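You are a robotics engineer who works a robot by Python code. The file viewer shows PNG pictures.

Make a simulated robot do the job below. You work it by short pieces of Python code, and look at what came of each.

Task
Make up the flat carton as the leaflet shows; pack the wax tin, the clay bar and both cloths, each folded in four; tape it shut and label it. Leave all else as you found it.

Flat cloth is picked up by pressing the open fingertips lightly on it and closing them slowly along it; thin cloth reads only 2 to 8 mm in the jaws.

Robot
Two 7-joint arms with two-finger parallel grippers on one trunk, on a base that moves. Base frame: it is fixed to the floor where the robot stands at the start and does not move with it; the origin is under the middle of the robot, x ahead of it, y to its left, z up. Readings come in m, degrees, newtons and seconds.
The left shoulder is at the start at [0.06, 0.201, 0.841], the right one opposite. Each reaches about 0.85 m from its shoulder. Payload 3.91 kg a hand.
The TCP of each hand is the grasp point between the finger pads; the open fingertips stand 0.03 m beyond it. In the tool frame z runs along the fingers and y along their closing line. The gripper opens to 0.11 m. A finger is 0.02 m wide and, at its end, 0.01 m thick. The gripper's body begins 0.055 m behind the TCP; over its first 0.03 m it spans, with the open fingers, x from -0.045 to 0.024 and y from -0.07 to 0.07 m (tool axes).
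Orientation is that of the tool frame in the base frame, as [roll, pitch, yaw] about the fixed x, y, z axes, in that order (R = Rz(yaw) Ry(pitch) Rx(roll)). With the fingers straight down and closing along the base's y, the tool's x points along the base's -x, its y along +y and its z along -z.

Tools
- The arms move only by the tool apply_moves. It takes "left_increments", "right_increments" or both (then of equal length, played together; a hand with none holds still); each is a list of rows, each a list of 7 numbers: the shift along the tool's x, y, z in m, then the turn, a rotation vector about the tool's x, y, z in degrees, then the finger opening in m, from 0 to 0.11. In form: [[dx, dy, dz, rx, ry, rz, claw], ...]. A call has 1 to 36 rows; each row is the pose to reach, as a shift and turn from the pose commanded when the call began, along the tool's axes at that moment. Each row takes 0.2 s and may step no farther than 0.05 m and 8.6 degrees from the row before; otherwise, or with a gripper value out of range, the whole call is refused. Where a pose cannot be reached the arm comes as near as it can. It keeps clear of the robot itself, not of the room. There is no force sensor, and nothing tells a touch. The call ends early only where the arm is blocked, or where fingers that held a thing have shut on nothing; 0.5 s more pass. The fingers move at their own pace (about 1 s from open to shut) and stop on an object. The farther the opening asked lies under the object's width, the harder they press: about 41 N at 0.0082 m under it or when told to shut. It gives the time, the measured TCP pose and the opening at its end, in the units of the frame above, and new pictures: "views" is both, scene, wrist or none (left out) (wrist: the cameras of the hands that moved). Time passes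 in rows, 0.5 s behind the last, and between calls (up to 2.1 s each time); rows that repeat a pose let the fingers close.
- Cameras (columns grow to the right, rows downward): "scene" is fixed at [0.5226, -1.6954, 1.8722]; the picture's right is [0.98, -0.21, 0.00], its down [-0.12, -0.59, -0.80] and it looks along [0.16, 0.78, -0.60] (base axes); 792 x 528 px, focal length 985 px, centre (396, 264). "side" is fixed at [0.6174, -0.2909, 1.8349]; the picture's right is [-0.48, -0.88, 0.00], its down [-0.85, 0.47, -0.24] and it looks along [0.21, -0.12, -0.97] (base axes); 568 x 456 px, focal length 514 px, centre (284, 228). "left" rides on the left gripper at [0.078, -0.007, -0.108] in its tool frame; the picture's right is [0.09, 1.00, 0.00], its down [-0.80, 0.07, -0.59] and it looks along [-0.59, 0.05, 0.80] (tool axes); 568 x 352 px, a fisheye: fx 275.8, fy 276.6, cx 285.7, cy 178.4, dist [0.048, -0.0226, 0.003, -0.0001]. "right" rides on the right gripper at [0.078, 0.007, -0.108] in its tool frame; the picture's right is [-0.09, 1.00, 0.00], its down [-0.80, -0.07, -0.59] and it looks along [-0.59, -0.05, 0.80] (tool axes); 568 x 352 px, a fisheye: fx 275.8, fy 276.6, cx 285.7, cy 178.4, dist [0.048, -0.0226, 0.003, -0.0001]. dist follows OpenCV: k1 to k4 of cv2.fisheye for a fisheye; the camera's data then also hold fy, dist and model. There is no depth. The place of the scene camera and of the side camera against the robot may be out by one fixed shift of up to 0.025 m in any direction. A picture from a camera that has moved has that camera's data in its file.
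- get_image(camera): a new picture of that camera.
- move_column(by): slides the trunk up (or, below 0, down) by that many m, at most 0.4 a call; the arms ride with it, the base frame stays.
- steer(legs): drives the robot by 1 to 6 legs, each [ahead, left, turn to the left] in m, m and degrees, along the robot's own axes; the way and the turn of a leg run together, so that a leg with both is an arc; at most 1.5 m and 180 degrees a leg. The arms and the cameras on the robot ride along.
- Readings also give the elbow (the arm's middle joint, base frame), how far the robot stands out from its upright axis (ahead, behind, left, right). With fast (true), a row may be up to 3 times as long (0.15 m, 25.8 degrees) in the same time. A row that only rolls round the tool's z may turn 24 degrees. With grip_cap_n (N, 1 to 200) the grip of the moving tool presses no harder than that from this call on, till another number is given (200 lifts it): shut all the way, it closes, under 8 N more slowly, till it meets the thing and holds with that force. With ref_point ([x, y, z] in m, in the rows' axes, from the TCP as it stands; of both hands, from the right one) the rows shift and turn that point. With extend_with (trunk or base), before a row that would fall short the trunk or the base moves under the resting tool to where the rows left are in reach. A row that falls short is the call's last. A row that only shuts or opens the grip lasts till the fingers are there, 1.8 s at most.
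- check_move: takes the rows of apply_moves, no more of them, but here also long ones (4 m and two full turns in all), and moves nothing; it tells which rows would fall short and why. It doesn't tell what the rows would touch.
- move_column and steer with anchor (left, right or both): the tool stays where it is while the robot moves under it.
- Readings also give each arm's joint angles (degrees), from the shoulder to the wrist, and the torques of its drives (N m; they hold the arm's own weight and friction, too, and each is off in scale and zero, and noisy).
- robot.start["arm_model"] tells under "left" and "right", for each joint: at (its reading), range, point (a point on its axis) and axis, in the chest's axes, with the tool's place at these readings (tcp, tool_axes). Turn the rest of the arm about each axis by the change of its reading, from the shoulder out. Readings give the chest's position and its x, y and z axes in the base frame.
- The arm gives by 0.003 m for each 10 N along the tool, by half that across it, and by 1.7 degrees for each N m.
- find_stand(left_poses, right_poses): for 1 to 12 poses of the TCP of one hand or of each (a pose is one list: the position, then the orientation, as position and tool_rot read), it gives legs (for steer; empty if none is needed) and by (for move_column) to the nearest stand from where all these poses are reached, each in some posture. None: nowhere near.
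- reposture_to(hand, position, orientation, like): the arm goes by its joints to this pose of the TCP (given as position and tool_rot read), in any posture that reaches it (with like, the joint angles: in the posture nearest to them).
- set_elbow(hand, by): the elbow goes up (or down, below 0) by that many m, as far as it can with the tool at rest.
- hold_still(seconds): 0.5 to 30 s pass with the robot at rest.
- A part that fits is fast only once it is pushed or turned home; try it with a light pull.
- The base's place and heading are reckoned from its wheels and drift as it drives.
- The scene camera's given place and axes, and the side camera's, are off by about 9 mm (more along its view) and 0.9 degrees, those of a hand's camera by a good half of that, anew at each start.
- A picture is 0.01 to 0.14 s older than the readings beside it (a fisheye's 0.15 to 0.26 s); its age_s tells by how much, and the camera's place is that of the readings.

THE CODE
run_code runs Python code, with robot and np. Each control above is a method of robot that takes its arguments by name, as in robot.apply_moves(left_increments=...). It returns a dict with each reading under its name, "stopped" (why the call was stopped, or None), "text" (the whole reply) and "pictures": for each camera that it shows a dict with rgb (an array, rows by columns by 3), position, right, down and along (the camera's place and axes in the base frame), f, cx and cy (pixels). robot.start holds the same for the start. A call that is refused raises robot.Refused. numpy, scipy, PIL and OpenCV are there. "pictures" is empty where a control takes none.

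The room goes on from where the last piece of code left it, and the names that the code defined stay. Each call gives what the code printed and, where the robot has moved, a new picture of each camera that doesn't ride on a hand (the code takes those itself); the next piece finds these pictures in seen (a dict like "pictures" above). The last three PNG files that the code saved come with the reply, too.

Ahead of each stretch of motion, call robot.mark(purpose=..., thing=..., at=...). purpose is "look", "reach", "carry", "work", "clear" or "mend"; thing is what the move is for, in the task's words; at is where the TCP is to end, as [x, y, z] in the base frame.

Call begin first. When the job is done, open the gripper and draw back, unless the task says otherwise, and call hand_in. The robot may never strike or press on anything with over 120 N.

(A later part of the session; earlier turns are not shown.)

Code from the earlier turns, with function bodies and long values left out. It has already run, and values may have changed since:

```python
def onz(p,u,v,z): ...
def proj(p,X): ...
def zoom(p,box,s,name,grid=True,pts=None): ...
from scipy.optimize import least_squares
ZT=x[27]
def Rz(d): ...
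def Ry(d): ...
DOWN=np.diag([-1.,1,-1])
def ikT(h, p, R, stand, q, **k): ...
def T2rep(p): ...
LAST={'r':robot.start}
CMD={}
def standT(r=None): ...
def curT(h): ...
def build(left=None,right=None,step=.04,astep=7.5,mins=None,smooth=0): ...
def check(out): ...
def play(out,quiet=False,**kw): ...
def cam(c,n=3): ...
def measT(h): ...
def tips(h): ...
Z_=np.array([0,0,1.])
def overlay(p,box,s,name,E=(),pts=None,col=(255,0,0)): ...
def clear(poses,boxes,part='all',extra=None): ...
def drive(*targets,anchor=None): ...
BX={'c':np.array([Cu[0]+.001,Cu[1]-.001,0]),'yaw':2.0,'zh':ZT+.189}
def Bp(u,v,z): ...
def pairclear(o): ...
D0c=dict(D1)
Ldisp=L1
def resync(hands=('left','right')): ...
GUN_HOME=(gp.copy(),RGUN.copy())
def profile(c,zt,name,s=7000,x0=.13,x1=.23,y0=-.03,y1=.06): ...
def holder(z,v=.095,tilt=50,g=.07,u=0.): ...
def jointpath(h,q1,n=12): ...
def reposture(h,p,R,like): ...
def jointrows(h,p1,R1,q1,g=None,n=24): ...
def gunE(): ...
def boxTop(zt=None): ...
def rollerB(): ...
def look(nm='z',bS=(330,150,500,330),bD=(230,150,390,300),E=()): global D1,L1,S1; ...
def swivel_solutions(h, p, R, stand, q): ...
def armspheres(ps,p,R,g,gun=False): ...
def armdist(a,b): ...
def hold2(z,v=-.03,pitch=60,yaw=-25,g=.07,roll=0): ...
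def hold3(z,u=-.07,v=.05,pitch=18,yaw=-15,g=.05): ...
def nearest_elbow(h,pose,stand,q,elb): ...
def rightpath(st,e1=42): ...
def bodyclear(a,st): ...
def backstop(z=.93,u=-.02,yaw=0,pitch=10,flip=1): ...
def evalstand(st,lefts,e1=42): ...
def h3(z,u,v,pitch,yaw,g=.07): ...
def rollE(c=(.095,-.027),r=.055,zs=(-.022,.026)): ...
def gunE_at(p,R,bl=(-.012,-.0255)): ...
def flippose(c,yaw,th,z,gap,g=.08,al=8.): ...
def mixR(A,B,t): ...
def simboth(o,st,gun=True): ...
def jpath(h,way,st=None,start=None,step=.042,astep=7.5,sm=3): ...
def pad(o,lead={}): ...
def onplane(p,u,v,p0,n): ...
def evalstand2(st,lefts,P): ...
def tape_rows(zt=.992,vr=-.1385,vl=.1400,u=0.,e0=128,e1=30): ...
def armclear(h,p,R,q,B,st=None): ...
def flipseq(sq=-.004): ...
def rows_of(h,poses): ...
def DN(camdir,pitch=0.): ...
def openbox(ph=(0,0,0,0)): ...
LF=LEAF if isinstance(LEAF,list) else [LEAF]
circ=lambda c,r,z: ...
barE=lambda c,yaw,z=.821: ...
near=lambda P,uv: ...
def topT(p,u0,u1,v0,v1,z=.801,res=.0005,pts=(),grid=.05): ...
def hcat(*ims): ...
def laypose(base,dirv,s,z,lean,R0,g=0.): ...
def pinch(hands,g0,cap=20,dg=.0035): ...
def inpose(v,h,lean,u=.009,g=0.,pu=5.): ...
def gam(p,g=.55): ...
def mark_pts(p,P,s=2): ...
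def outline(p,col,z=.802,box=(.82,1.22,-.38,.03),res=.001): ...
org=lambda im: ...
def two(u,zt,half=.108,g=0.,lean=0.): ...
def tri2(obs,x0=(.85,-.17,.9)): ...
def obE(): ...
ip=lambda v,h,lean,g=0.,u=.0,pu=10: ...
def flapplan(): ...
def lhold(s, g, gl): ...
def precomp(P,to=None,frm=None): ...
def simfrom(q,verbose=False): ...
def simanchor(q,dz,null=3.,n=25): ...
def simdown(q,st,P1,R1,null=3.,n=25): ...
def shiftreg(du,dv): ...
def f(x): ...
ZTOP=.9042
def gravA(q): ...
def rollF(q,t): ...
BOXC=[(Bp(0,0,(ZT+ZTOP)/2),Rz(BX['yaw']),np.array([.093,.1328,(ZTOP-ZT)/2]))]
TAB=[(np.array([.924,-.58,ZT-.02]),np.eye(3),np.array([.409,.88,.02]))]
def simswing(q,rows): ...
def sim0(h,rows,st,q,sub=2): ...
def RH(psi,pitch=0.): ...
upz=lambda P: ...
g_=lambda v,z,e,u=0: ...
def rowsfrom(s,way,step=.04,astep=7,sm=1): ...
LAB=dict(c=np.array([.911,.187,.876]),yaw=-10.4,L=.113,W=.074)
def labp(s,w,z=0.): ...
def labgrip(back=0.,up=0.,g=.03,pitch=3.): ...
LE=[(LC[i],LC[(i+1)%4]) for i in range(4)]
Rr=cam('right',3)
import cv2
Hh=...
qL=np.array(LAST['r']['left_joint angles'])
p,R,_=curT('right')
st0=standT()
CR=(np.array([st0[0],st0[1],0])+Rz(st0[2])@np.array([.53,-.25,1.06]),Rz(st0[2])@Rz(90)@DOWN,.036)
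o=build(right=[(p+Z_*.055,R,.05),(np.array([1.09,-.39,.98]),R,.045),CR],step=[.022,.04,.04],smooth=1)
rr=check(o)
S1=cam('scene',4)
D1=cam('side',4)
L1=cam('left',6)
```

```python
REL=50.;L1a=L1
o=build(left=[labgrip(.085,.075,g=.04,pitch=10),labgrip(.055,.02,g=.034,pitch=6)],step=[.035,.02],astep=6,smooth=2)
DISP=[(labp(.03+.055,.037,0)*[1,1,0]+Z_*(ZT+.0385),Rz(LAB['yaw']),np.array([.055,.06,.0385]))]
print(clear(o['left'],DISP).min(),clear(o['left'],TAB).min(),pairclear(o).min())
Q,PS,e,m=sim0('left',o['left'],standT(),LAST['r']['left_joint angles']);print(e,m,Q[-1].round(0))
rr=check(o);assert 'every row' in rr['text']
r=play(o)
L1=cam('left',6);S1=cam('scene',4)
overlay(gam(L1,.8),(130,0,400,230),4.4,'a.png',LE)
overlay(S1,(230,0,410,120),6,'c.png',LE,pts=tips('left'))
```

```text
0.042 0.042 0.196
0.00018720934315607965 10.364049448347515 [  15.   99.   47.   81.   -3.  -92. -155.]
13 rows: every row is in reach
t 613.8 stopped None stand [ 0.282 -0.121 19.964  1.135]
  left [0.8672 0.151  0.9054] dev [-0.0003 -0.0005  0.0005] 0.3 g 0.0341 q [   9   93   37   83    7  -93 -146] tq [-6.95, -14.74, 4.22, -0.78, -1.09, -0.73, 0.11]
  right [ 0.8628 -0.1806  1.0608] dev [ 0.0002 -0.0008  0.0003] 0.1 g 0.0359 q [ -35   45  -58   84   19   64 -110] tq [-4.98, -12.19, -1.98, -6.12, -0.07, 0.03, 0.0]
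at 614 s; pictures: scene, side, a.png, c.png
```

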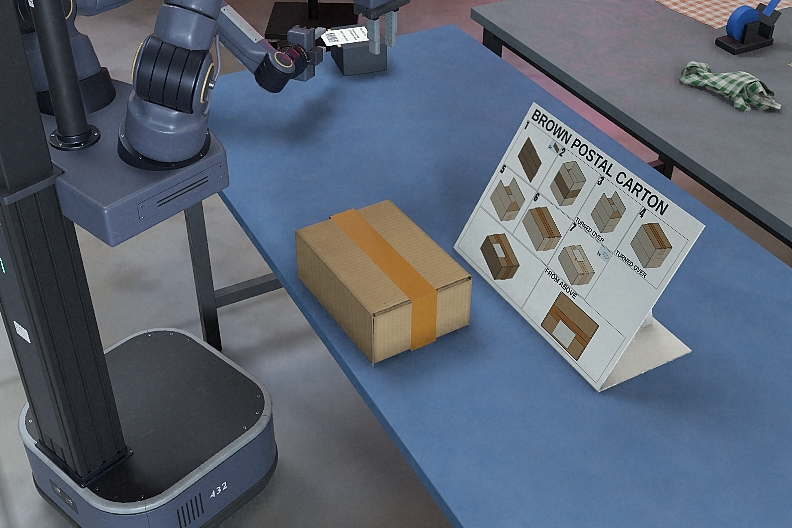

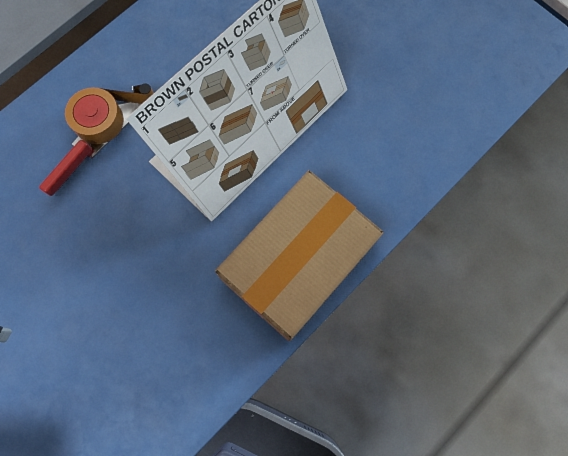

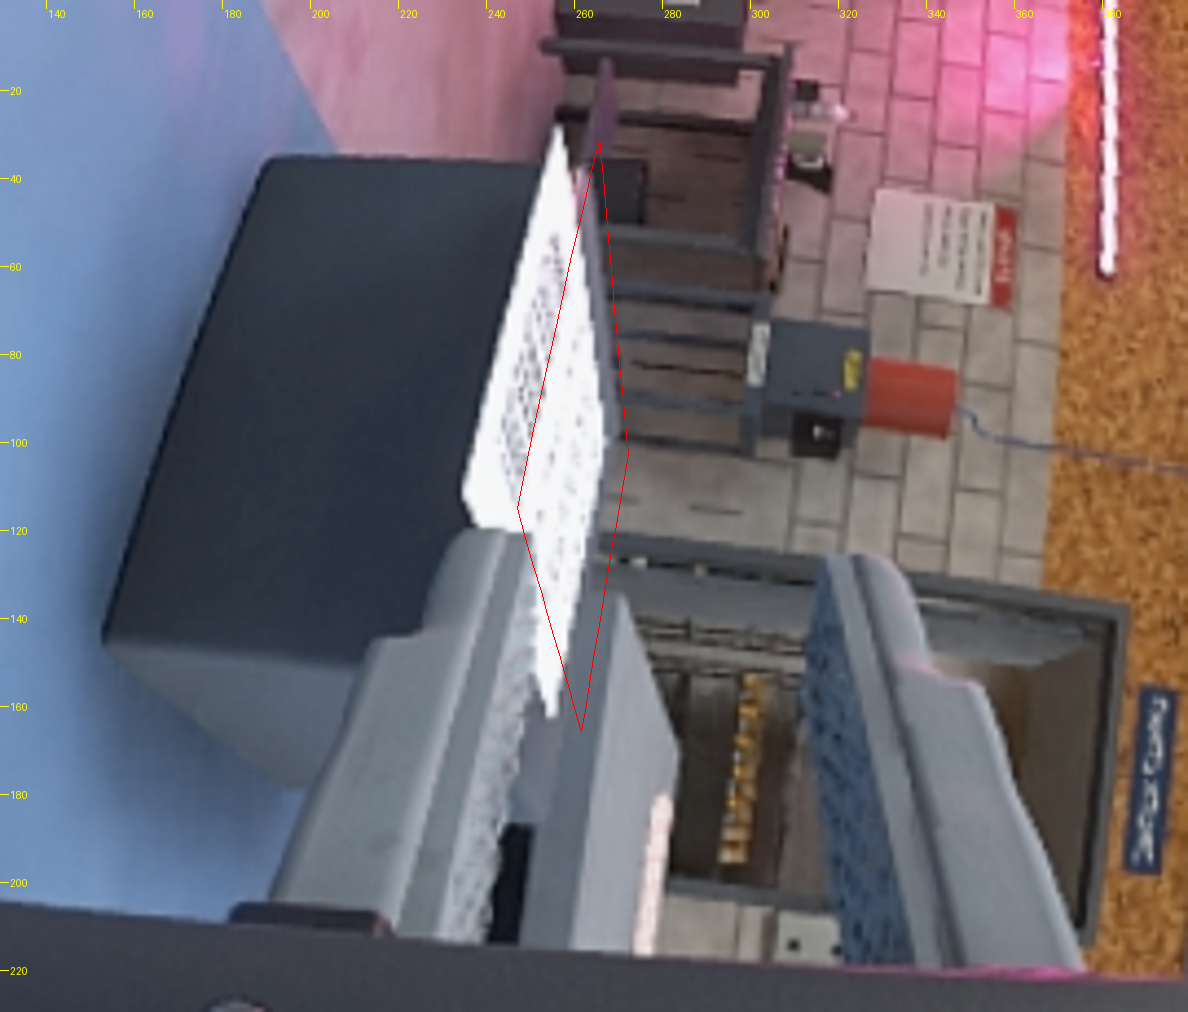

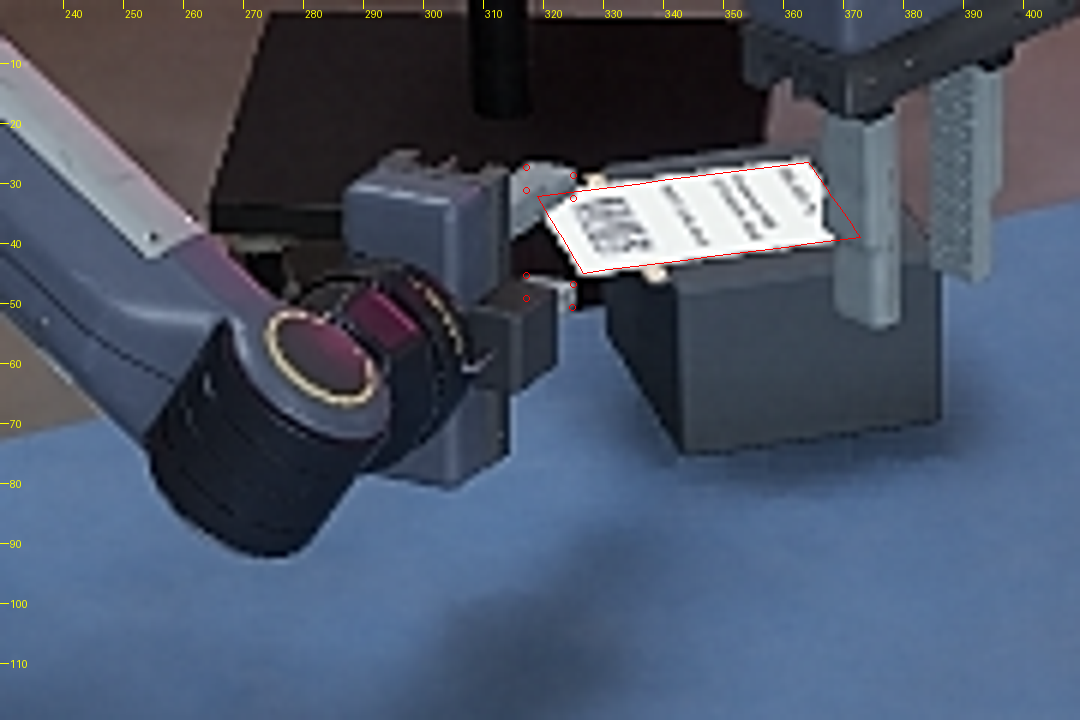

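```python
zoom(gam(L1,.8),(220,15,290,175),7,'a.png');zoom(gam(L1a,.8),(120,0,215,55),11,'b.png')
ob=[(L1,(0,0),(234.5,111)),(L1,(0,1),(256.5,28)),(L1,(1,1),(267.5,99)),(L1,(1,0),(255,162)),(L1a,(0,0),(158.3,32)),(L1a,(1,0),(199,20.3))]
def f(x):
    return np.r_[np.concatenate([proj(c_,x[:3]+Rz(x[3])@np.array([s*x[4],w*x[5],0]))[0]-uv for c_,(s,w),uv in ob]),(x[4]-.113)/.004,(x[5]-.075)/.003]
s=least_squares(f,[.911,.187,.876,-10.4,.113,.074],x_scale=[.001,.001,.001,.5,.001,.001]);print(s.x.round(4),s.fun.round(1))
print(tri2([(L1,(234.5,111)),(L1a,(158.3,32))],(.91,.19,.87)),tri2([(L1,(255,162)),(L1a,(199,20.3))],(1.02,.17,.87)))
X=s.x;Y=Rz(X[3])
for c_,uv in[(L1,(190,35)),(L1,(153,145)),(L1a,(127.5,43.5))]: print('base',(Y.T@(onz(c_,*uv,ZT)-X[:3])).round(4))
for c_,uv in[(L1a,(168,38)),(L1a,(172,42.5)),(L1a,(204.5,31))]: print('top',(Y.T@(onz(c_,*uv,X[2]-.001)-X[:3])).round(4))
```

```text
[ 0.9113  0.1878  0.869  -9.4199  0.1157  0.0754] [ 2.3  2.   0.6 -0.6 -0.7  0.8  0.7  1.1 -3.6 -1.6 -3.7 -2.3  0.7  0.1]
(array([0.9112, 0.188 , 0.8686]), array([ 1.7,  1.6, -4. , -1.7])) (array([1.0261, 0.1683, 0.8699]), array([ 1.6,  1.8, -2.9, -2.1]))
base [ 0.0299  0.0918 -0.07  ]
base [ 0.0281 -0.0195 -0.07  ]
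base [ 0.034  -0.0216 -0.07  ]
top [ 0.0317 -0.0158 -0.001 ]
top [ 0.0414 -0.0239 -0.001 ]
top [ 0.1527 -0.0267 -0.001 ]
at 614 s; pictures: a.png, b.png
```

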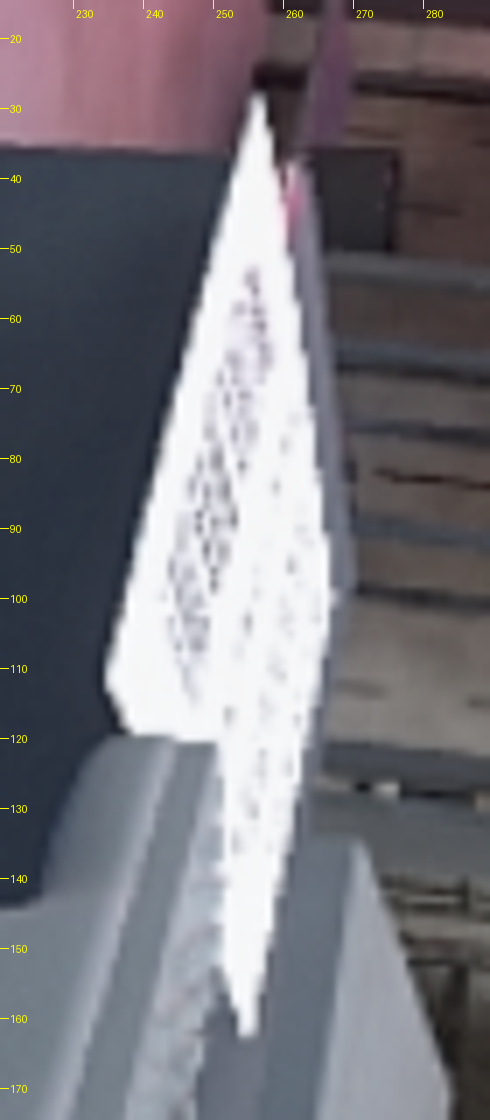

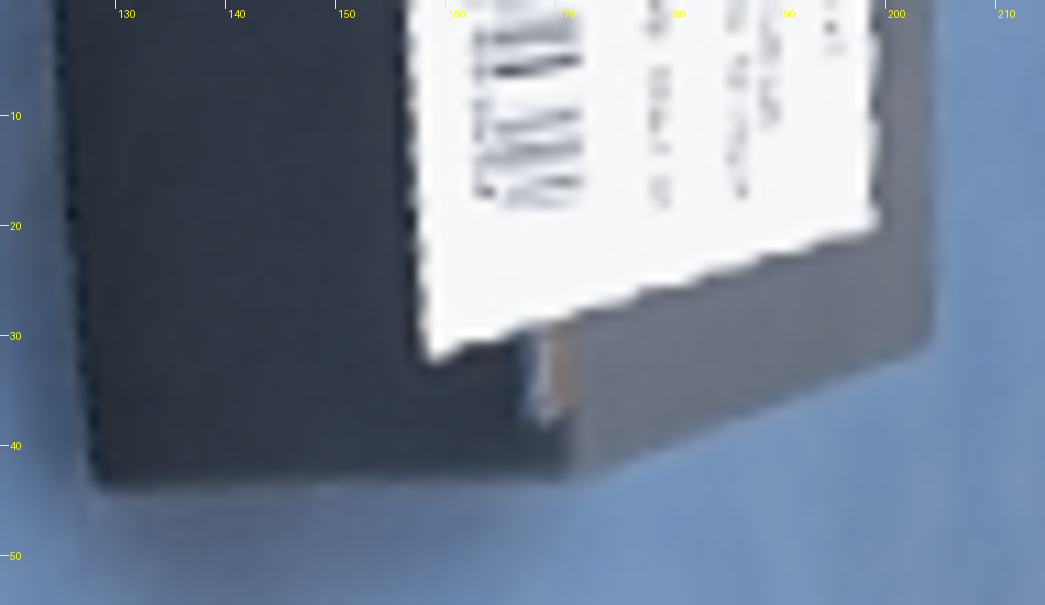

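```python
for c_,nm,pts in[(L1a,'L1a',[(158.3,32),(167,29.5),(171.3,28),(199,20.3)]),(Ldisp,'old',[])]:
    P=[onz(c_,*uv,.8695) for uv in pts]
    if P: print([(Y.T@(p-P[0])).round(4) for p in P])
LAB.update(c=np.array([.9113,.1878,.8693]),yaw=-9.6,L=.114,W=.075)
def labgrip(back=0.,up=0.,g=.03,pitch=5.,s=.014,w=.024):
    R=RH(LAB['yaw']+REL,pitch);return (labp(s,w)-R[:,2]*(.03+back)+Z_*up,R,g)
LC=[labp(0,0),labp(0,.075),labp(.114,.075),labp(.114,0)];LE=[(LC[i],LC[(i+1)%4]) for i in range(4)]
p,R,g=labgrip(g=0.);print([(Rz(LAB['yaw']).T@(p+R@np.array(x)-LAB['c'])).round(4) for x in[(.01,0,.03),(-.01,0,.03),(.01,0,0),(-.01,0,0)]])
print(clear([labgrip()],TAB))
```

```text
[array([0., 0., 0.]), array([ 0.0211, -0.0006,  0.    ]), array([ 0.0324, -0.0005,  0.    ]), array([ 0.1211, -0.002 ,  0.    ])]
[array([0.0063, 0.0304, 0.    ]), array([0.0217, 0.0176, 0.    ]), array([-0.0129,  0.0075,  0.0026]), array([ 0.0025, -0.0053,  0.0026])]
[0.008]
at 614 s; pictures: none, as the robot has not moved
```

```python
S0_,W0_=.009,.026
lg=lambda back=0.,up=0.,g=.026:labgrip(back,up,g,5.,S0_,W0_)
o=build(left=[lg(.034,.002,.03),lg()],step=[.014,.01],smooth=1)
print(clear(o['left'],TAB).min());rr=check(o);assert 'every row' in rr['text']
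r=play(o)
L1=cam('left',6);S1=cam('scene',6)
overlay(gam(L1,.8),(200,20,380,220),5.5,'a.png',LE+[(labp(.02,-.012),labp(.02,.087))])
overlay(S1,(270,0,400,100),8,'c.png',LE,pts=tips('left'))
```

```text
0.008
7 rows: every row is in reach
t 615.7 stopped None stand [ 0.282 -0.121 19.964  1.136]
  left [0.9012 0.1918 0.8728] dev [-0.0006 -0.0007  0.0009] 0.2 g 0.0252 q [  10   97   35   70    4  -84 -144] tq [-6.64, -16.39, 3.96, -0.97, -0.94, -0.9, 0.1]
  right [ 0.8626 -0.1808  1.0608] dev [-0.     -0.001   0.0003] 0.1 g 0.0359 q [ -34   45  -58   84   19   63 -110] tq [-4.73, -11.87, -2.09, -6.2, -0.06, 0.08, 0.0]
at 616 s; pictures: scene, side, a.png, c.png
```

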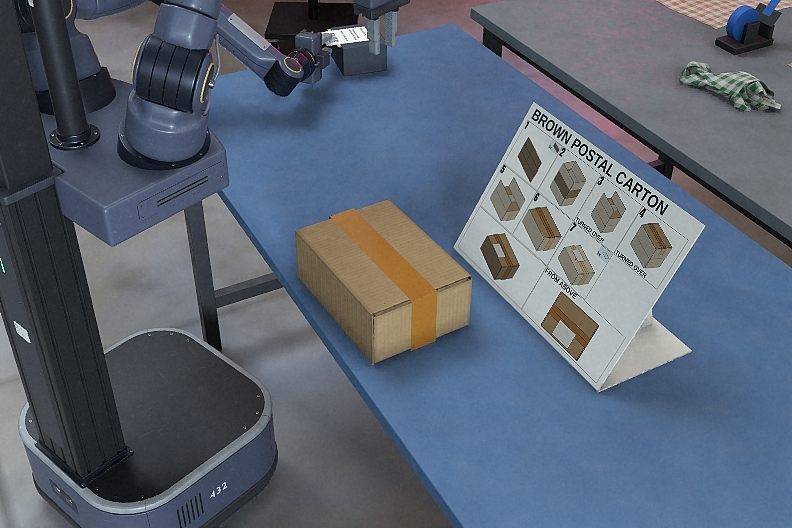

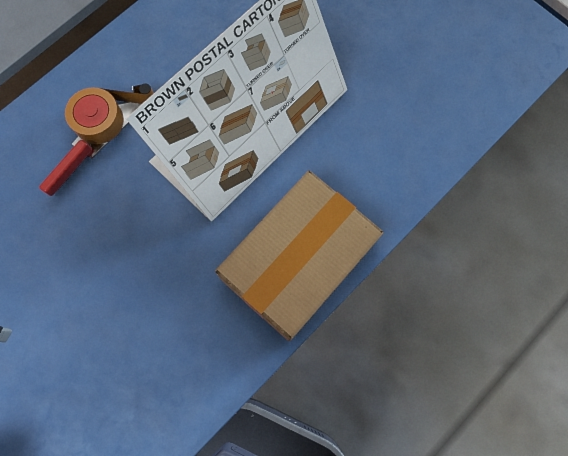

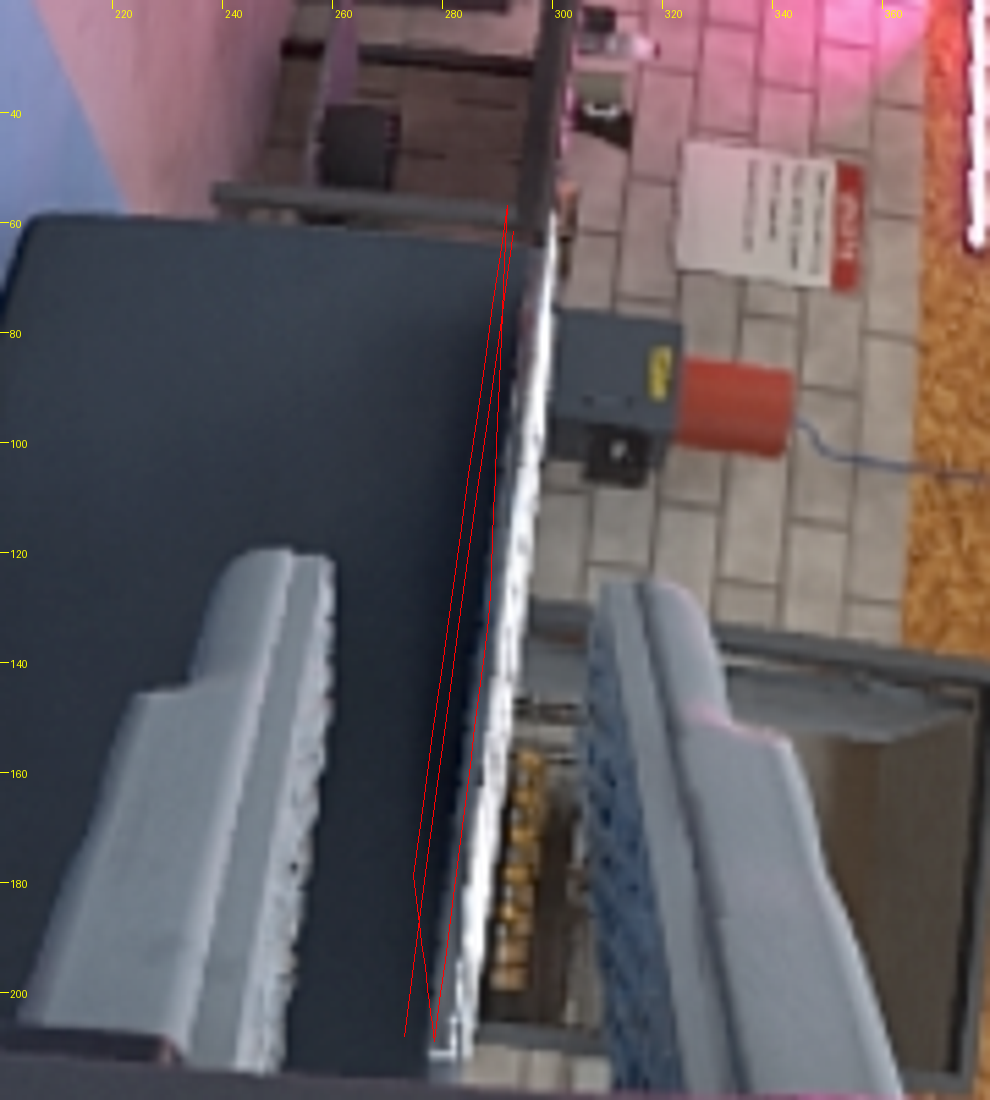

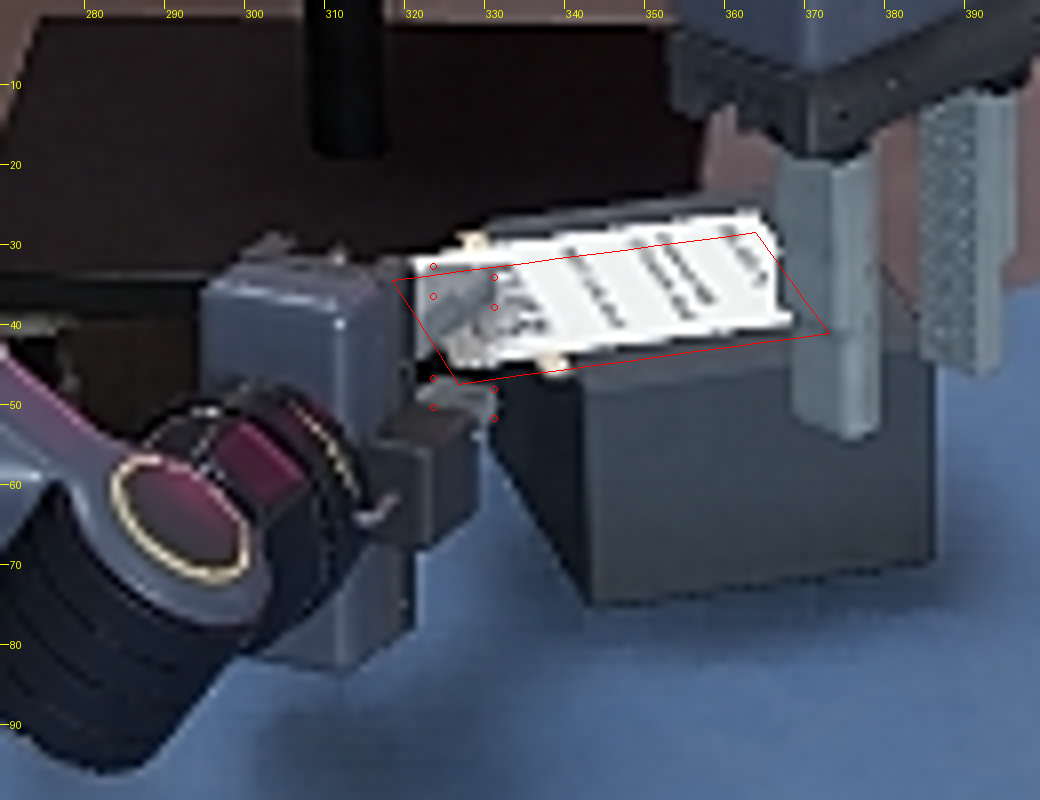

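```python
L2=cam('left',6);print(L2.get('age_s'),L2['position']-L1['position'])
overlay(gam(L2,.8),(140,20,380,220),4.5,'a.png',LE+[(labp(.02,-.012),labp(.02,.087)),(labp(.03,-.019,-.07),labp(.03,.093,-.07)),(labp(.03,-.019,-.07),labp(.03,-.019,0)),(labp(.03,.093,-.07),labp(.03,.093,0))])
print(np.abs(L2['rgb'].astype(float)-L1['rgb']).mean())
```

```text
0.189 [0. 0. 0.]
3.158057244985062
at 616 s; pictures: a.png
```

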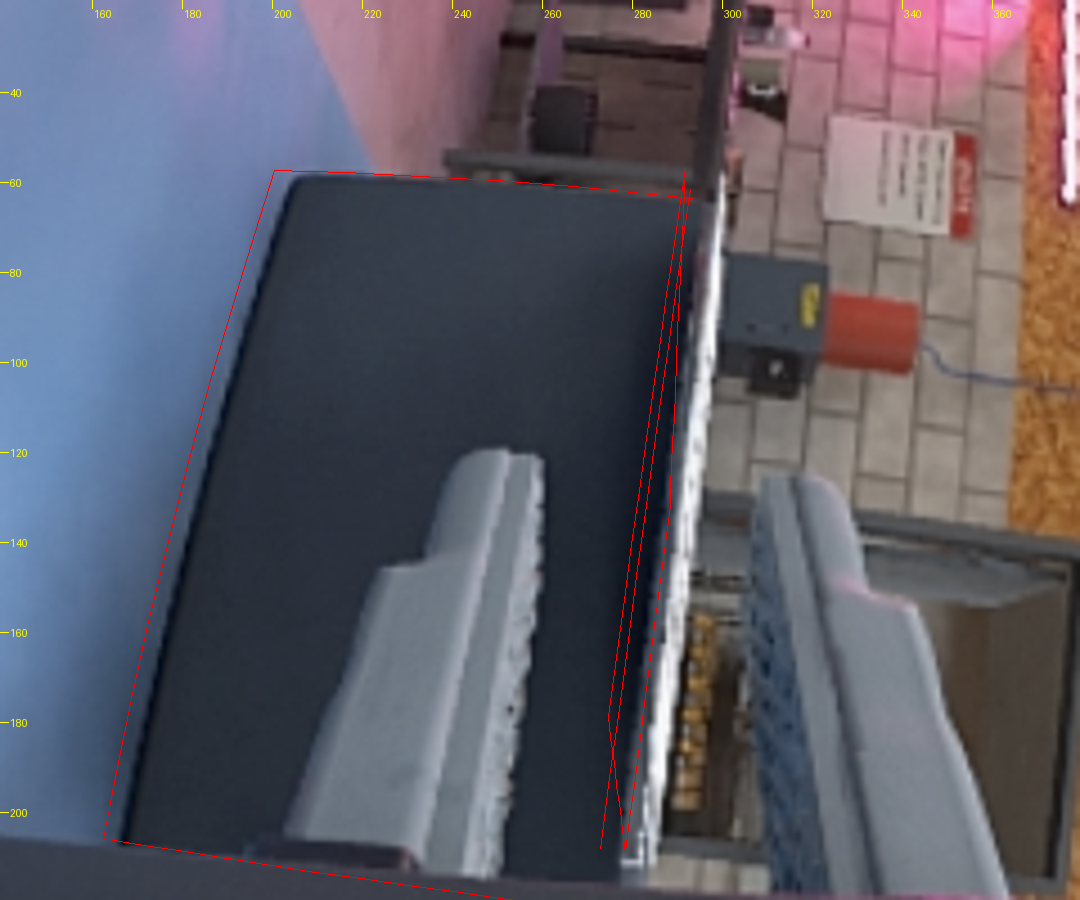

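```python
LAB['c']=LAB['c']+Z_*.0045
o={'left':[lg(0,0,.02),lg(0,0,0.),lg(0,0,0.)]}
o['left']=[lg(0,0,.025),lg(0,0,0.)]
r=play(o,grip_cap_n=25)
L1=cam('left',6);S1=cam('scene',6)
LC=[labp(0,0),labp(0,.075),labp(.114,.075),labp(.114,0)];LE=[(LC[i],LC[(i+1)%4]) for i in range(4)]
overlay(gam(L1,.8),(140,20,380,220),4.5,'a.png',[])
overlay(S1,(270,0,400,100),8,'c.png',LE,pts=tips('left'))
```

```text
t 617.0 stopped None stand [ 0.282 -0.121 19.964  1.136]
  left [0.9013 0.1918 0.8783] dev [-0.0004 -0.0008  0.0019] 0.2 g 0.0008 q [  10   96   35   71    4  -84 -144] tq [-6.4, -14.22, 3.58, -1.13, -0.58, -0.47, 0.12]
  right [ 0.8625 -0.1808  1.061 ] dev [-0.0001 -0.0009  0.0005] 0.1 g 0.0359 q [ -34   45  -58   84   19   63 -110] tq [-4.56, -11.5, -1.98, -6.28, -0.03, 0.0, 0.01]
at 617 s; pictures: scene, side, a.png, c.png
```

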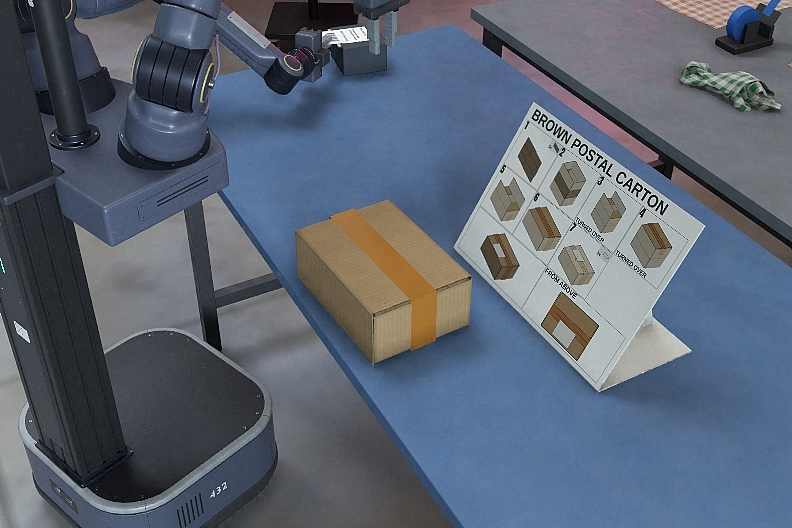

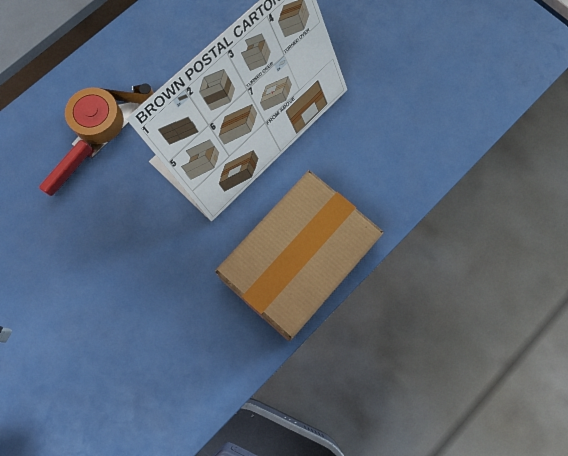

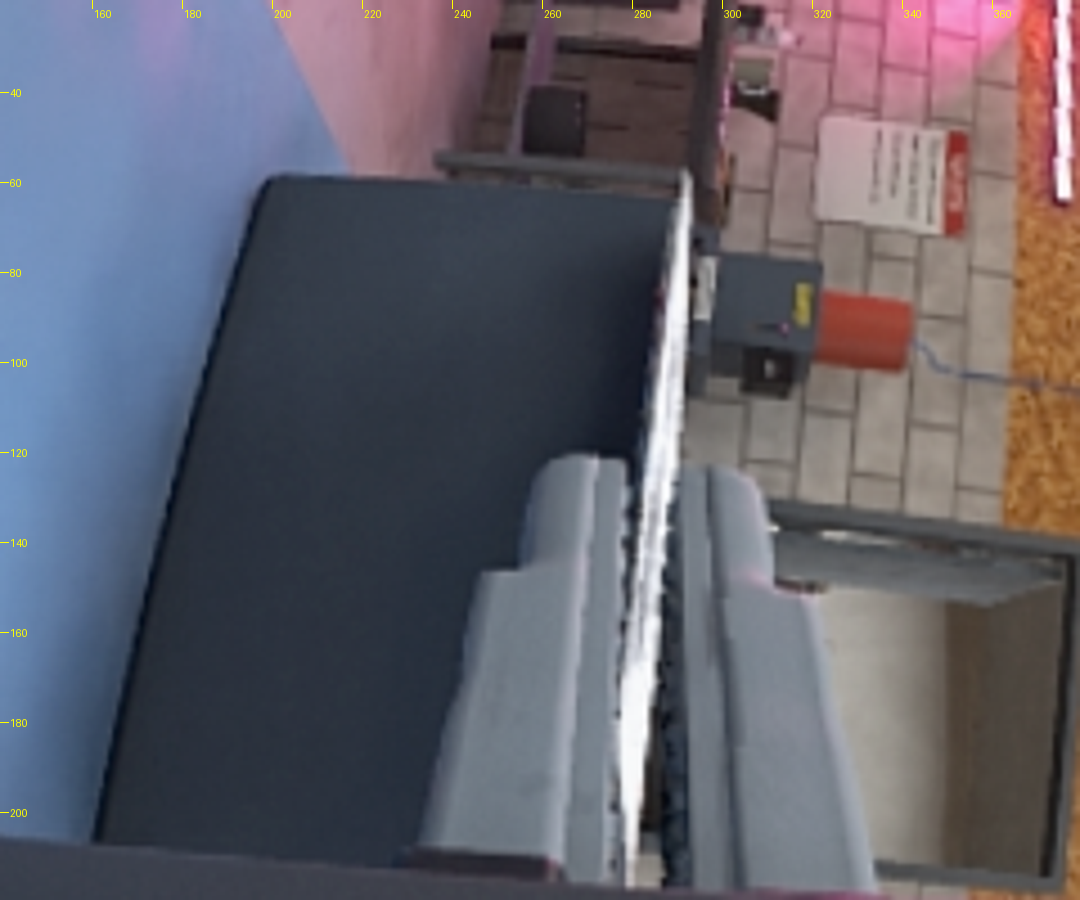

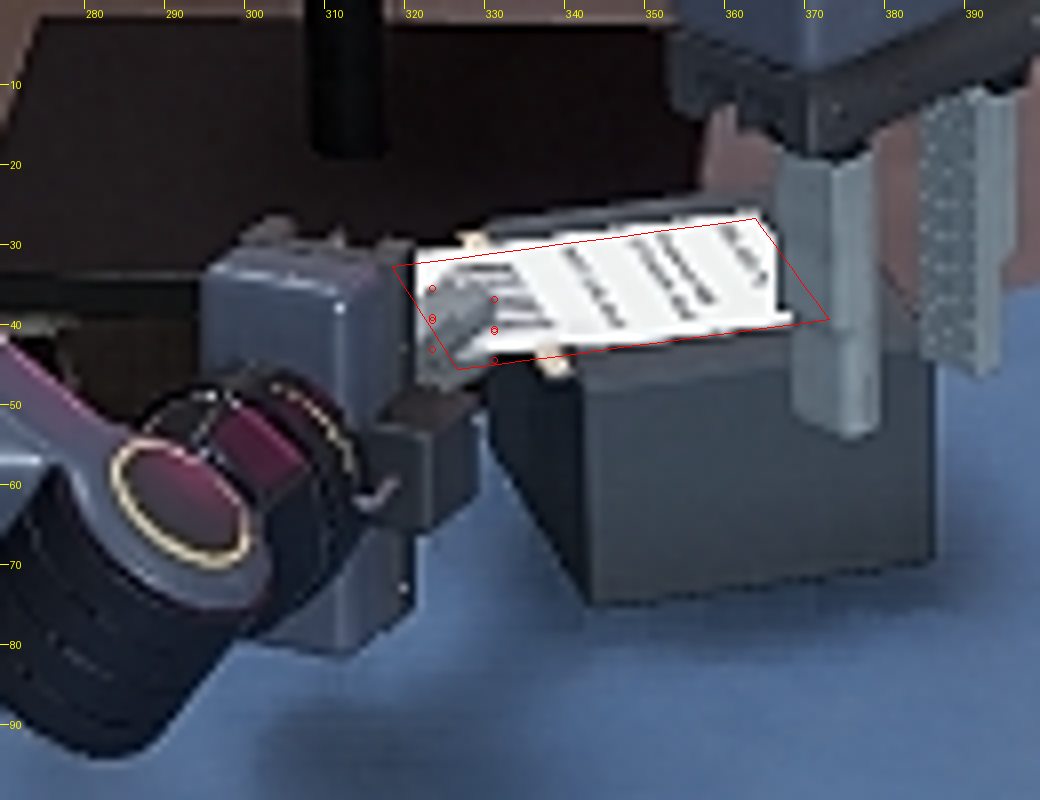

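```python
GRIP=measT('left')[:2];LABrel=dict(c=GRIP[1].T@(LAB['c']-GRIP[0]),R=GRIP[1].T@Rz(LAB['yaw']))
av=Rz(LAB['yaw'])[:,0];p,R,_=curT('left')
robot.mark(purpose='carry',thing='label',at=list(T2rep(Bp(-.08,.06,ZTOP+.02))))
o=build(left=[(p-av*.012+Z_*.002,R,0.),(p-av*.045+Z_*.012,R,0.)],step=[.004,.009])
r=play(o)
L1=cam('left',4);S1=cam('scene',6)
overlay(gam(L1,.8),(140,20,380,220),4.5,'a.png',[])
overlay(S1,(260,0,400,100),8,'c.png',LE,pts=tips('left'))
```

```text
t 619.0 stopped None stand [ 0.282 -0.121 19.964  1.136]
  left [0.8568 0.1999 0.8893] dev [-0.0006 -0.0002  0.0009] 0.1 g 0.0005 q [  14   92   33   84    4  -90 -142] tq [-6.47, -14.72, 4.08, -1.16, -0.94, -0.91, 0.1]
  right [ 0.8625 -0.1806  1.0609] dev [-0.0001 -0.0007  0.0004] 0.1 g 0.0359 q [ -34   45  -58   84   19   63 -110] tq [-4.83, -11.84, -2.11, -6.3, -0.03, 0.01, 0.01]
at 619 s; pictures: scene, side, a.png, c.png
```

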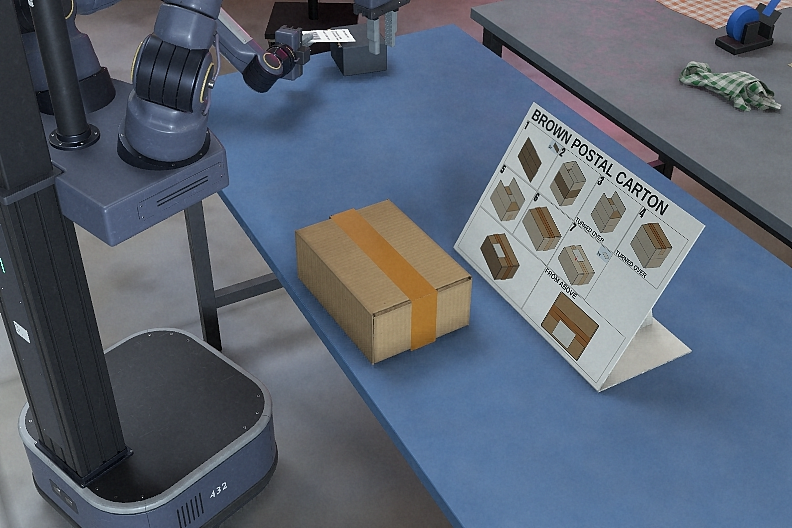

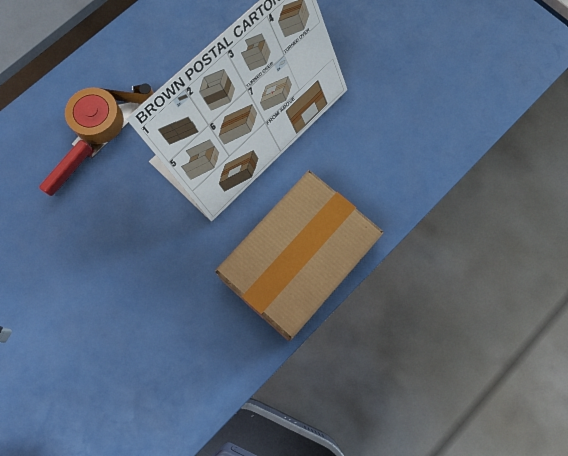

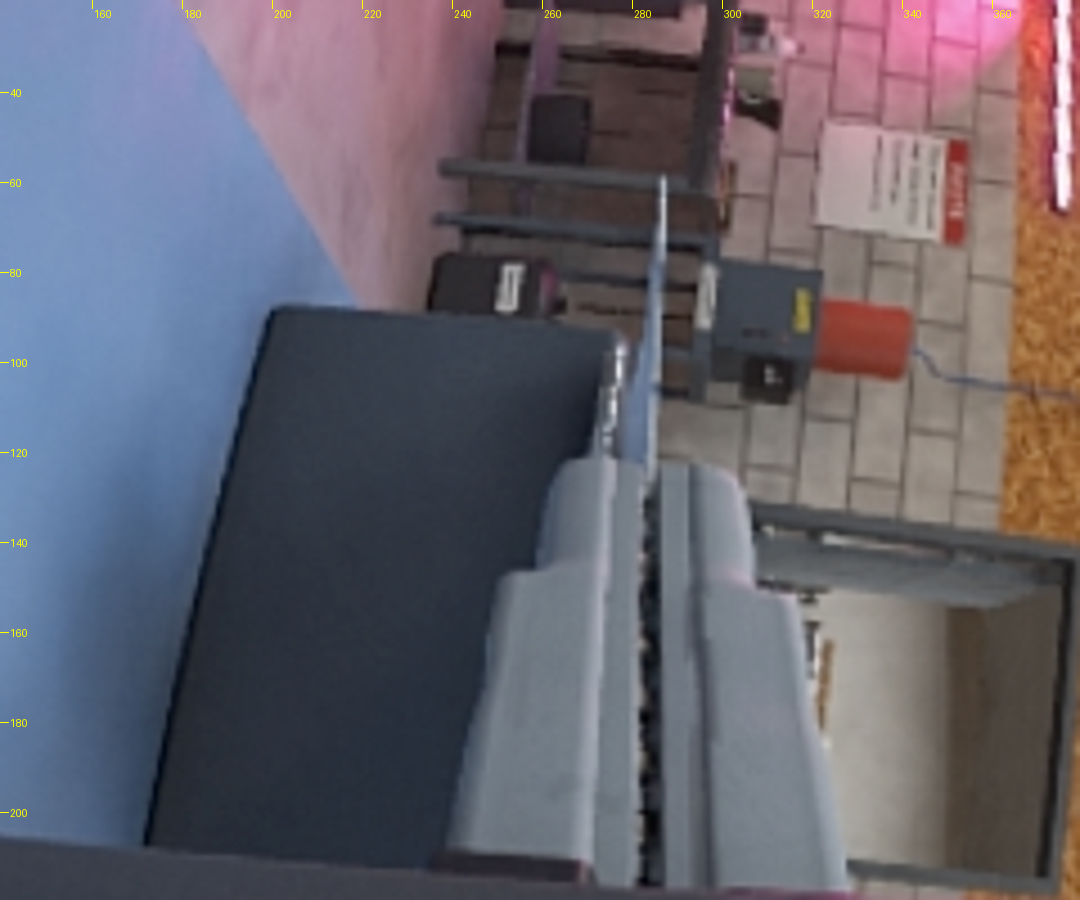

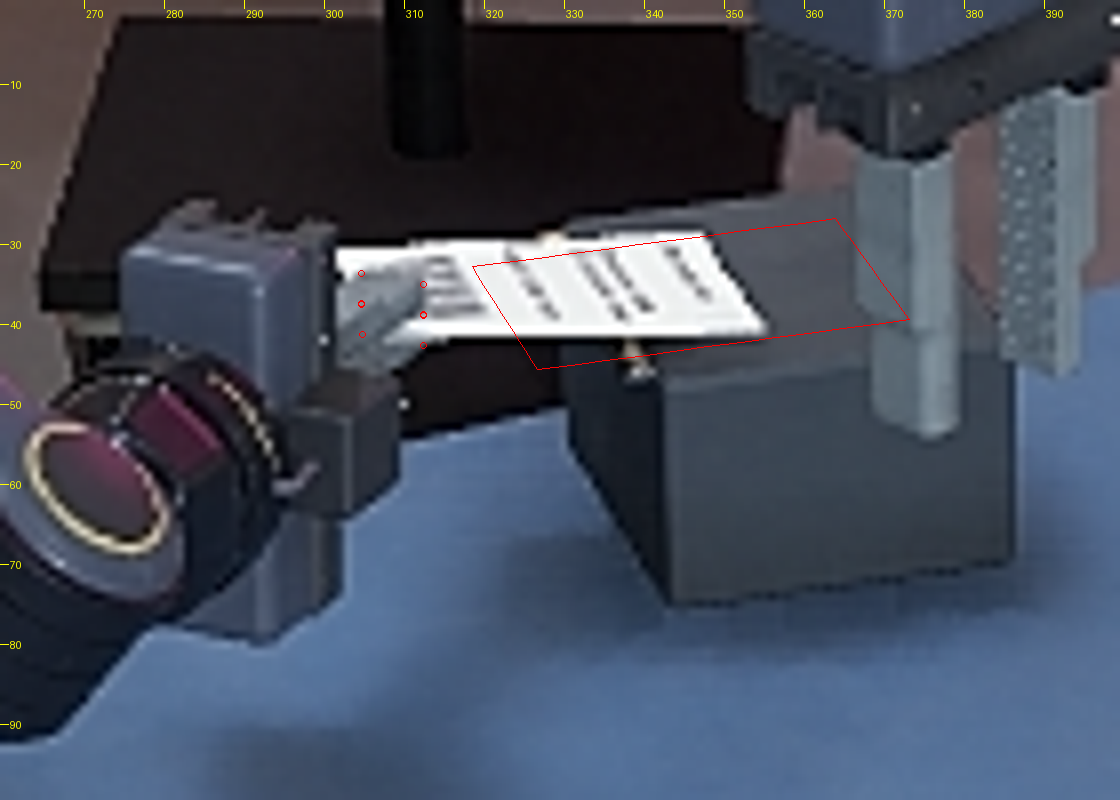

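```python
LT=dict(u=-.0473,v=0.,L=.114,W=.075)
def labpose(h,tau=9.,du=0.,dv=0.,dyaw=0.,g=0.):
    "left hand pose with the held end of the label h above the top, far end tilted down by tau"
    Rl=Rz(BX['yaw']-90+dyaw)@Ry(tau);c=Bp(LT['u']-LT['W']/2+du,LT['v']+LT['L']/2+dv,ZTOP+h)
    R=Rl@RH(REL,0);return (c+Rl@np.array([S0_,W0_,0])-R[:,2]*.03,R,g)
def presspose(v,z,u=None,g=.036):
    R=Rz(BX['yaw']+90)@DOWN;return (Bp(LT['u'] if u is None else u,v,z+.03),R,g)
qL=np.array(LAST['r']['left_joint angles']);qR=np.array(LAST['r']['right_joint angles']);st0=standT()
for stp in[(.0,-.55,0),(.0,-.5,-5),(-.05,-.55,0),(.02,-.48,-10),(-.04,-.45,-10)]:
    s1=(*stp,st0[3]);LCy=precomp(labpose(.12,3),to=s1,frm=st0)
    p,R,_=curT('left')
    rows=rowsfrom(curT('left'),[(p-av*.015+Z_*.05,R,0.),LCy],step=.03,astep=6)
    Q,PS,e,m=sim0('left',rows,st0,qL)
    rows2=rowsfrom(labpose(.12,3),[labpose(.018)]);Q2,PS2,e2,m2=sim0('left',rows2,s1,Q[-1])
    R0=precomp(curT('right'),to=st0,frm=s1);rows3=rowsfrom(R0,[presspose(-.046,ZTOP+.03),presspose(-.046,ZTOP),presspose(.04,ZTOP)]);Q3,PS3,e3,m3=sim0('right',rows3,s1,qR)
    print(stp,LCy[0].round(2),'L',len(rows),'%.4f %.0f %.4f %.0f'%(e,m,e2,m2),Q2[-1].round(0),PS2[-1][3].round(2),'R %.4f %.0f'%(e3,m3),Q3[-1].round(0),R0[0].round(2),
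          'pair %.3f'%armdist(armspheres(PS2[-1],*labpose(.018)),armspheres(ikT('right',*presspose(-.046,ZTOP)[:2],s1,Q3[-1])[2],*presspose(-.046,ZTOP))))
print(clear([labpose(.018)],BOXC,part='body'),clear([labpose(.018)],BOXC,part='fingers'),clear([labpose(.018)],TAB))
```

```text
(0.0, -0.55, 0) [0.8  0.06 1.02] L 12 0.0002 23 0.0000 36 [  19.   77.   25.  107.  -37.  -58. -136.] [ 0.37 -0.22  1.17] R 0.0002 44 [-38.  74. -46.  64.  29.  61. -91.] [ 0.53 -0.8   1.06] pair 0.065
(0.0, -0.5, -5) [0.8  0.06 1.02] L 11 0.0002 23 0.0000 33 [  17.   79.   25.  107.  -30.  -64. -139.] [ 0.4  -0.22  1.17] R 0.0002 44 [-37.  74. -45.  62.  28.  61. -95.] [ 0.5  -0.8   1.06] pair 0.065
(-0.05, -0.55, 0) [0.85 0.08 1.02] L 12 0.0002 23 0.0000 39 [  20.   79.   28.   97.  -39.  -50. -132.] [ 0.32 -0.22  1.16] R 0.0002 38 [-31.  80. -46.  45.  28.  69. -88.] [ 0.48 -0.8   1.06] pair 0.065
(0.02, -0.48, -10) [0.78 0.08 1.02] L 10 0.0002 23 0.0000 31 [  18.   78.   24.  112.  -27.  -71. -141.] [ 0.44 -0.23  1.17] R 0.0002 44 [-40.  74. -44.  64.  27.  60. -97.] [ 0.49 -0.82  1.06] pair 0.065
(-0.04, -0.45, -10) [0.85 0.08 1.02] L 10 0.0002 23 0.0000 33 [  16.   80.   27.   99.  -26.  -60. -139.] [ 0.39 -0.21  1.16] R 0.0002 37 [-30.  81. -44.  42.  26.  70. -96.] [ 0.43 -0.79  1.06] pair 0.065
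[0.015] [0.002] [0.063]
at 619 s; pictures: none, as the robot has not moved
```

```python
ST_L=(.02,-.51,-4.,st0[3]);LCy=precomp(labpose(.11,3),to=ST_L,frm=st0)
p,R,_=curT('left')
o=build(left=[(p-av*.015+Z_*.05,R,0.),LCy],step=.028,astep=6,smooth=2)
print(clear(o['left'],DISP).min(),pairclear(o).min())
rr=check(o);assert 'every row' in rr['text']
r=play(o)
assert r['left_grip_width']>.0002
r=drive(ST_L[:3]);resync()
S1=cam('scene',4);D1=cam('side',6);L1=cam('left',3);Rr=cam('right',4)
def labE(P=None):
    p,R=(P or measT('left'))[:2];Rl=R@RH(REL,0).T;c=p+R[:,2]*.03-Rl@np.array([S0_,W0_,0])
    C_=[c+Rl@np.array([s,w,0]) for s,w in[(0,0),(0,LT['W']),(LT['L'],LT['W']),(LT['L'],0)]];return [(C_[i],C_[(i+1)%4]) for i in range(4)]
overlay(D1,(200,150,480,400),4,'b.png',boxTop(ZTOP)+labE(),pts=np.vstack([tips('left'),tips('right')]))
overlay(S1,(200,90,500,380),3.6,'c.png',boxTop(ZTOP)+labE(),pts=np.vstack([tips('left'),tips('right')]))
overlay(gam(Rr,.8),(0,0,568,352),2,'a.png',boxTop(ZTOP)+labE())
```

```text
0.07 0.196
11 rows: every row is in reach
t 621.8 stopped None stand [ 0.282 -0.121 19.964  1.135]
  left [0.7848 0.0491 1.0147] dev [-0.0006 -0.0008 -0.    ] 0.3 g 0.0005 q [  18   67   32  119  -25  -64 -137] tq [-5.03, -12.56, 4.51, -0.92, -0.91, -0.88, 0.15]
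  right [ 0.8625 -0.1805  1.0609] dev [-0.0001 -0.0006  0.0004] 0.1 g 0.0359 q [ -34   45  -58   84   19   64 -110] tq [-4.74, -12.14, -2.1, -6.16, -0.05, 0.03, 0.03]
t 624.9 stopped None stand [ 0.024 -0.502 -3.636  1.136]
  left [ 0.5541 -0.5465  1.0155] dev [0.0007 0.0012 0.0007] 0.2 g 0.0005 q [  18   66   32  119  -25  -64 -137] tq [-5.41, -12.89, 4.46, -0.56, -0.78, -1.05, 0.06]
  right [ 0.5324 -0.7884  1.061 ] dev [0.0006 0.0006 0.0004] 0.2 g 0.0359 q [ -34   45  -58   84   19   63 -110] tq [-5.0, -12.27, -2.28, -6.18, -0.08, -0.02, -0.01]
at 625 s; pictures: scene, side, b.png, c.png, a.png
```

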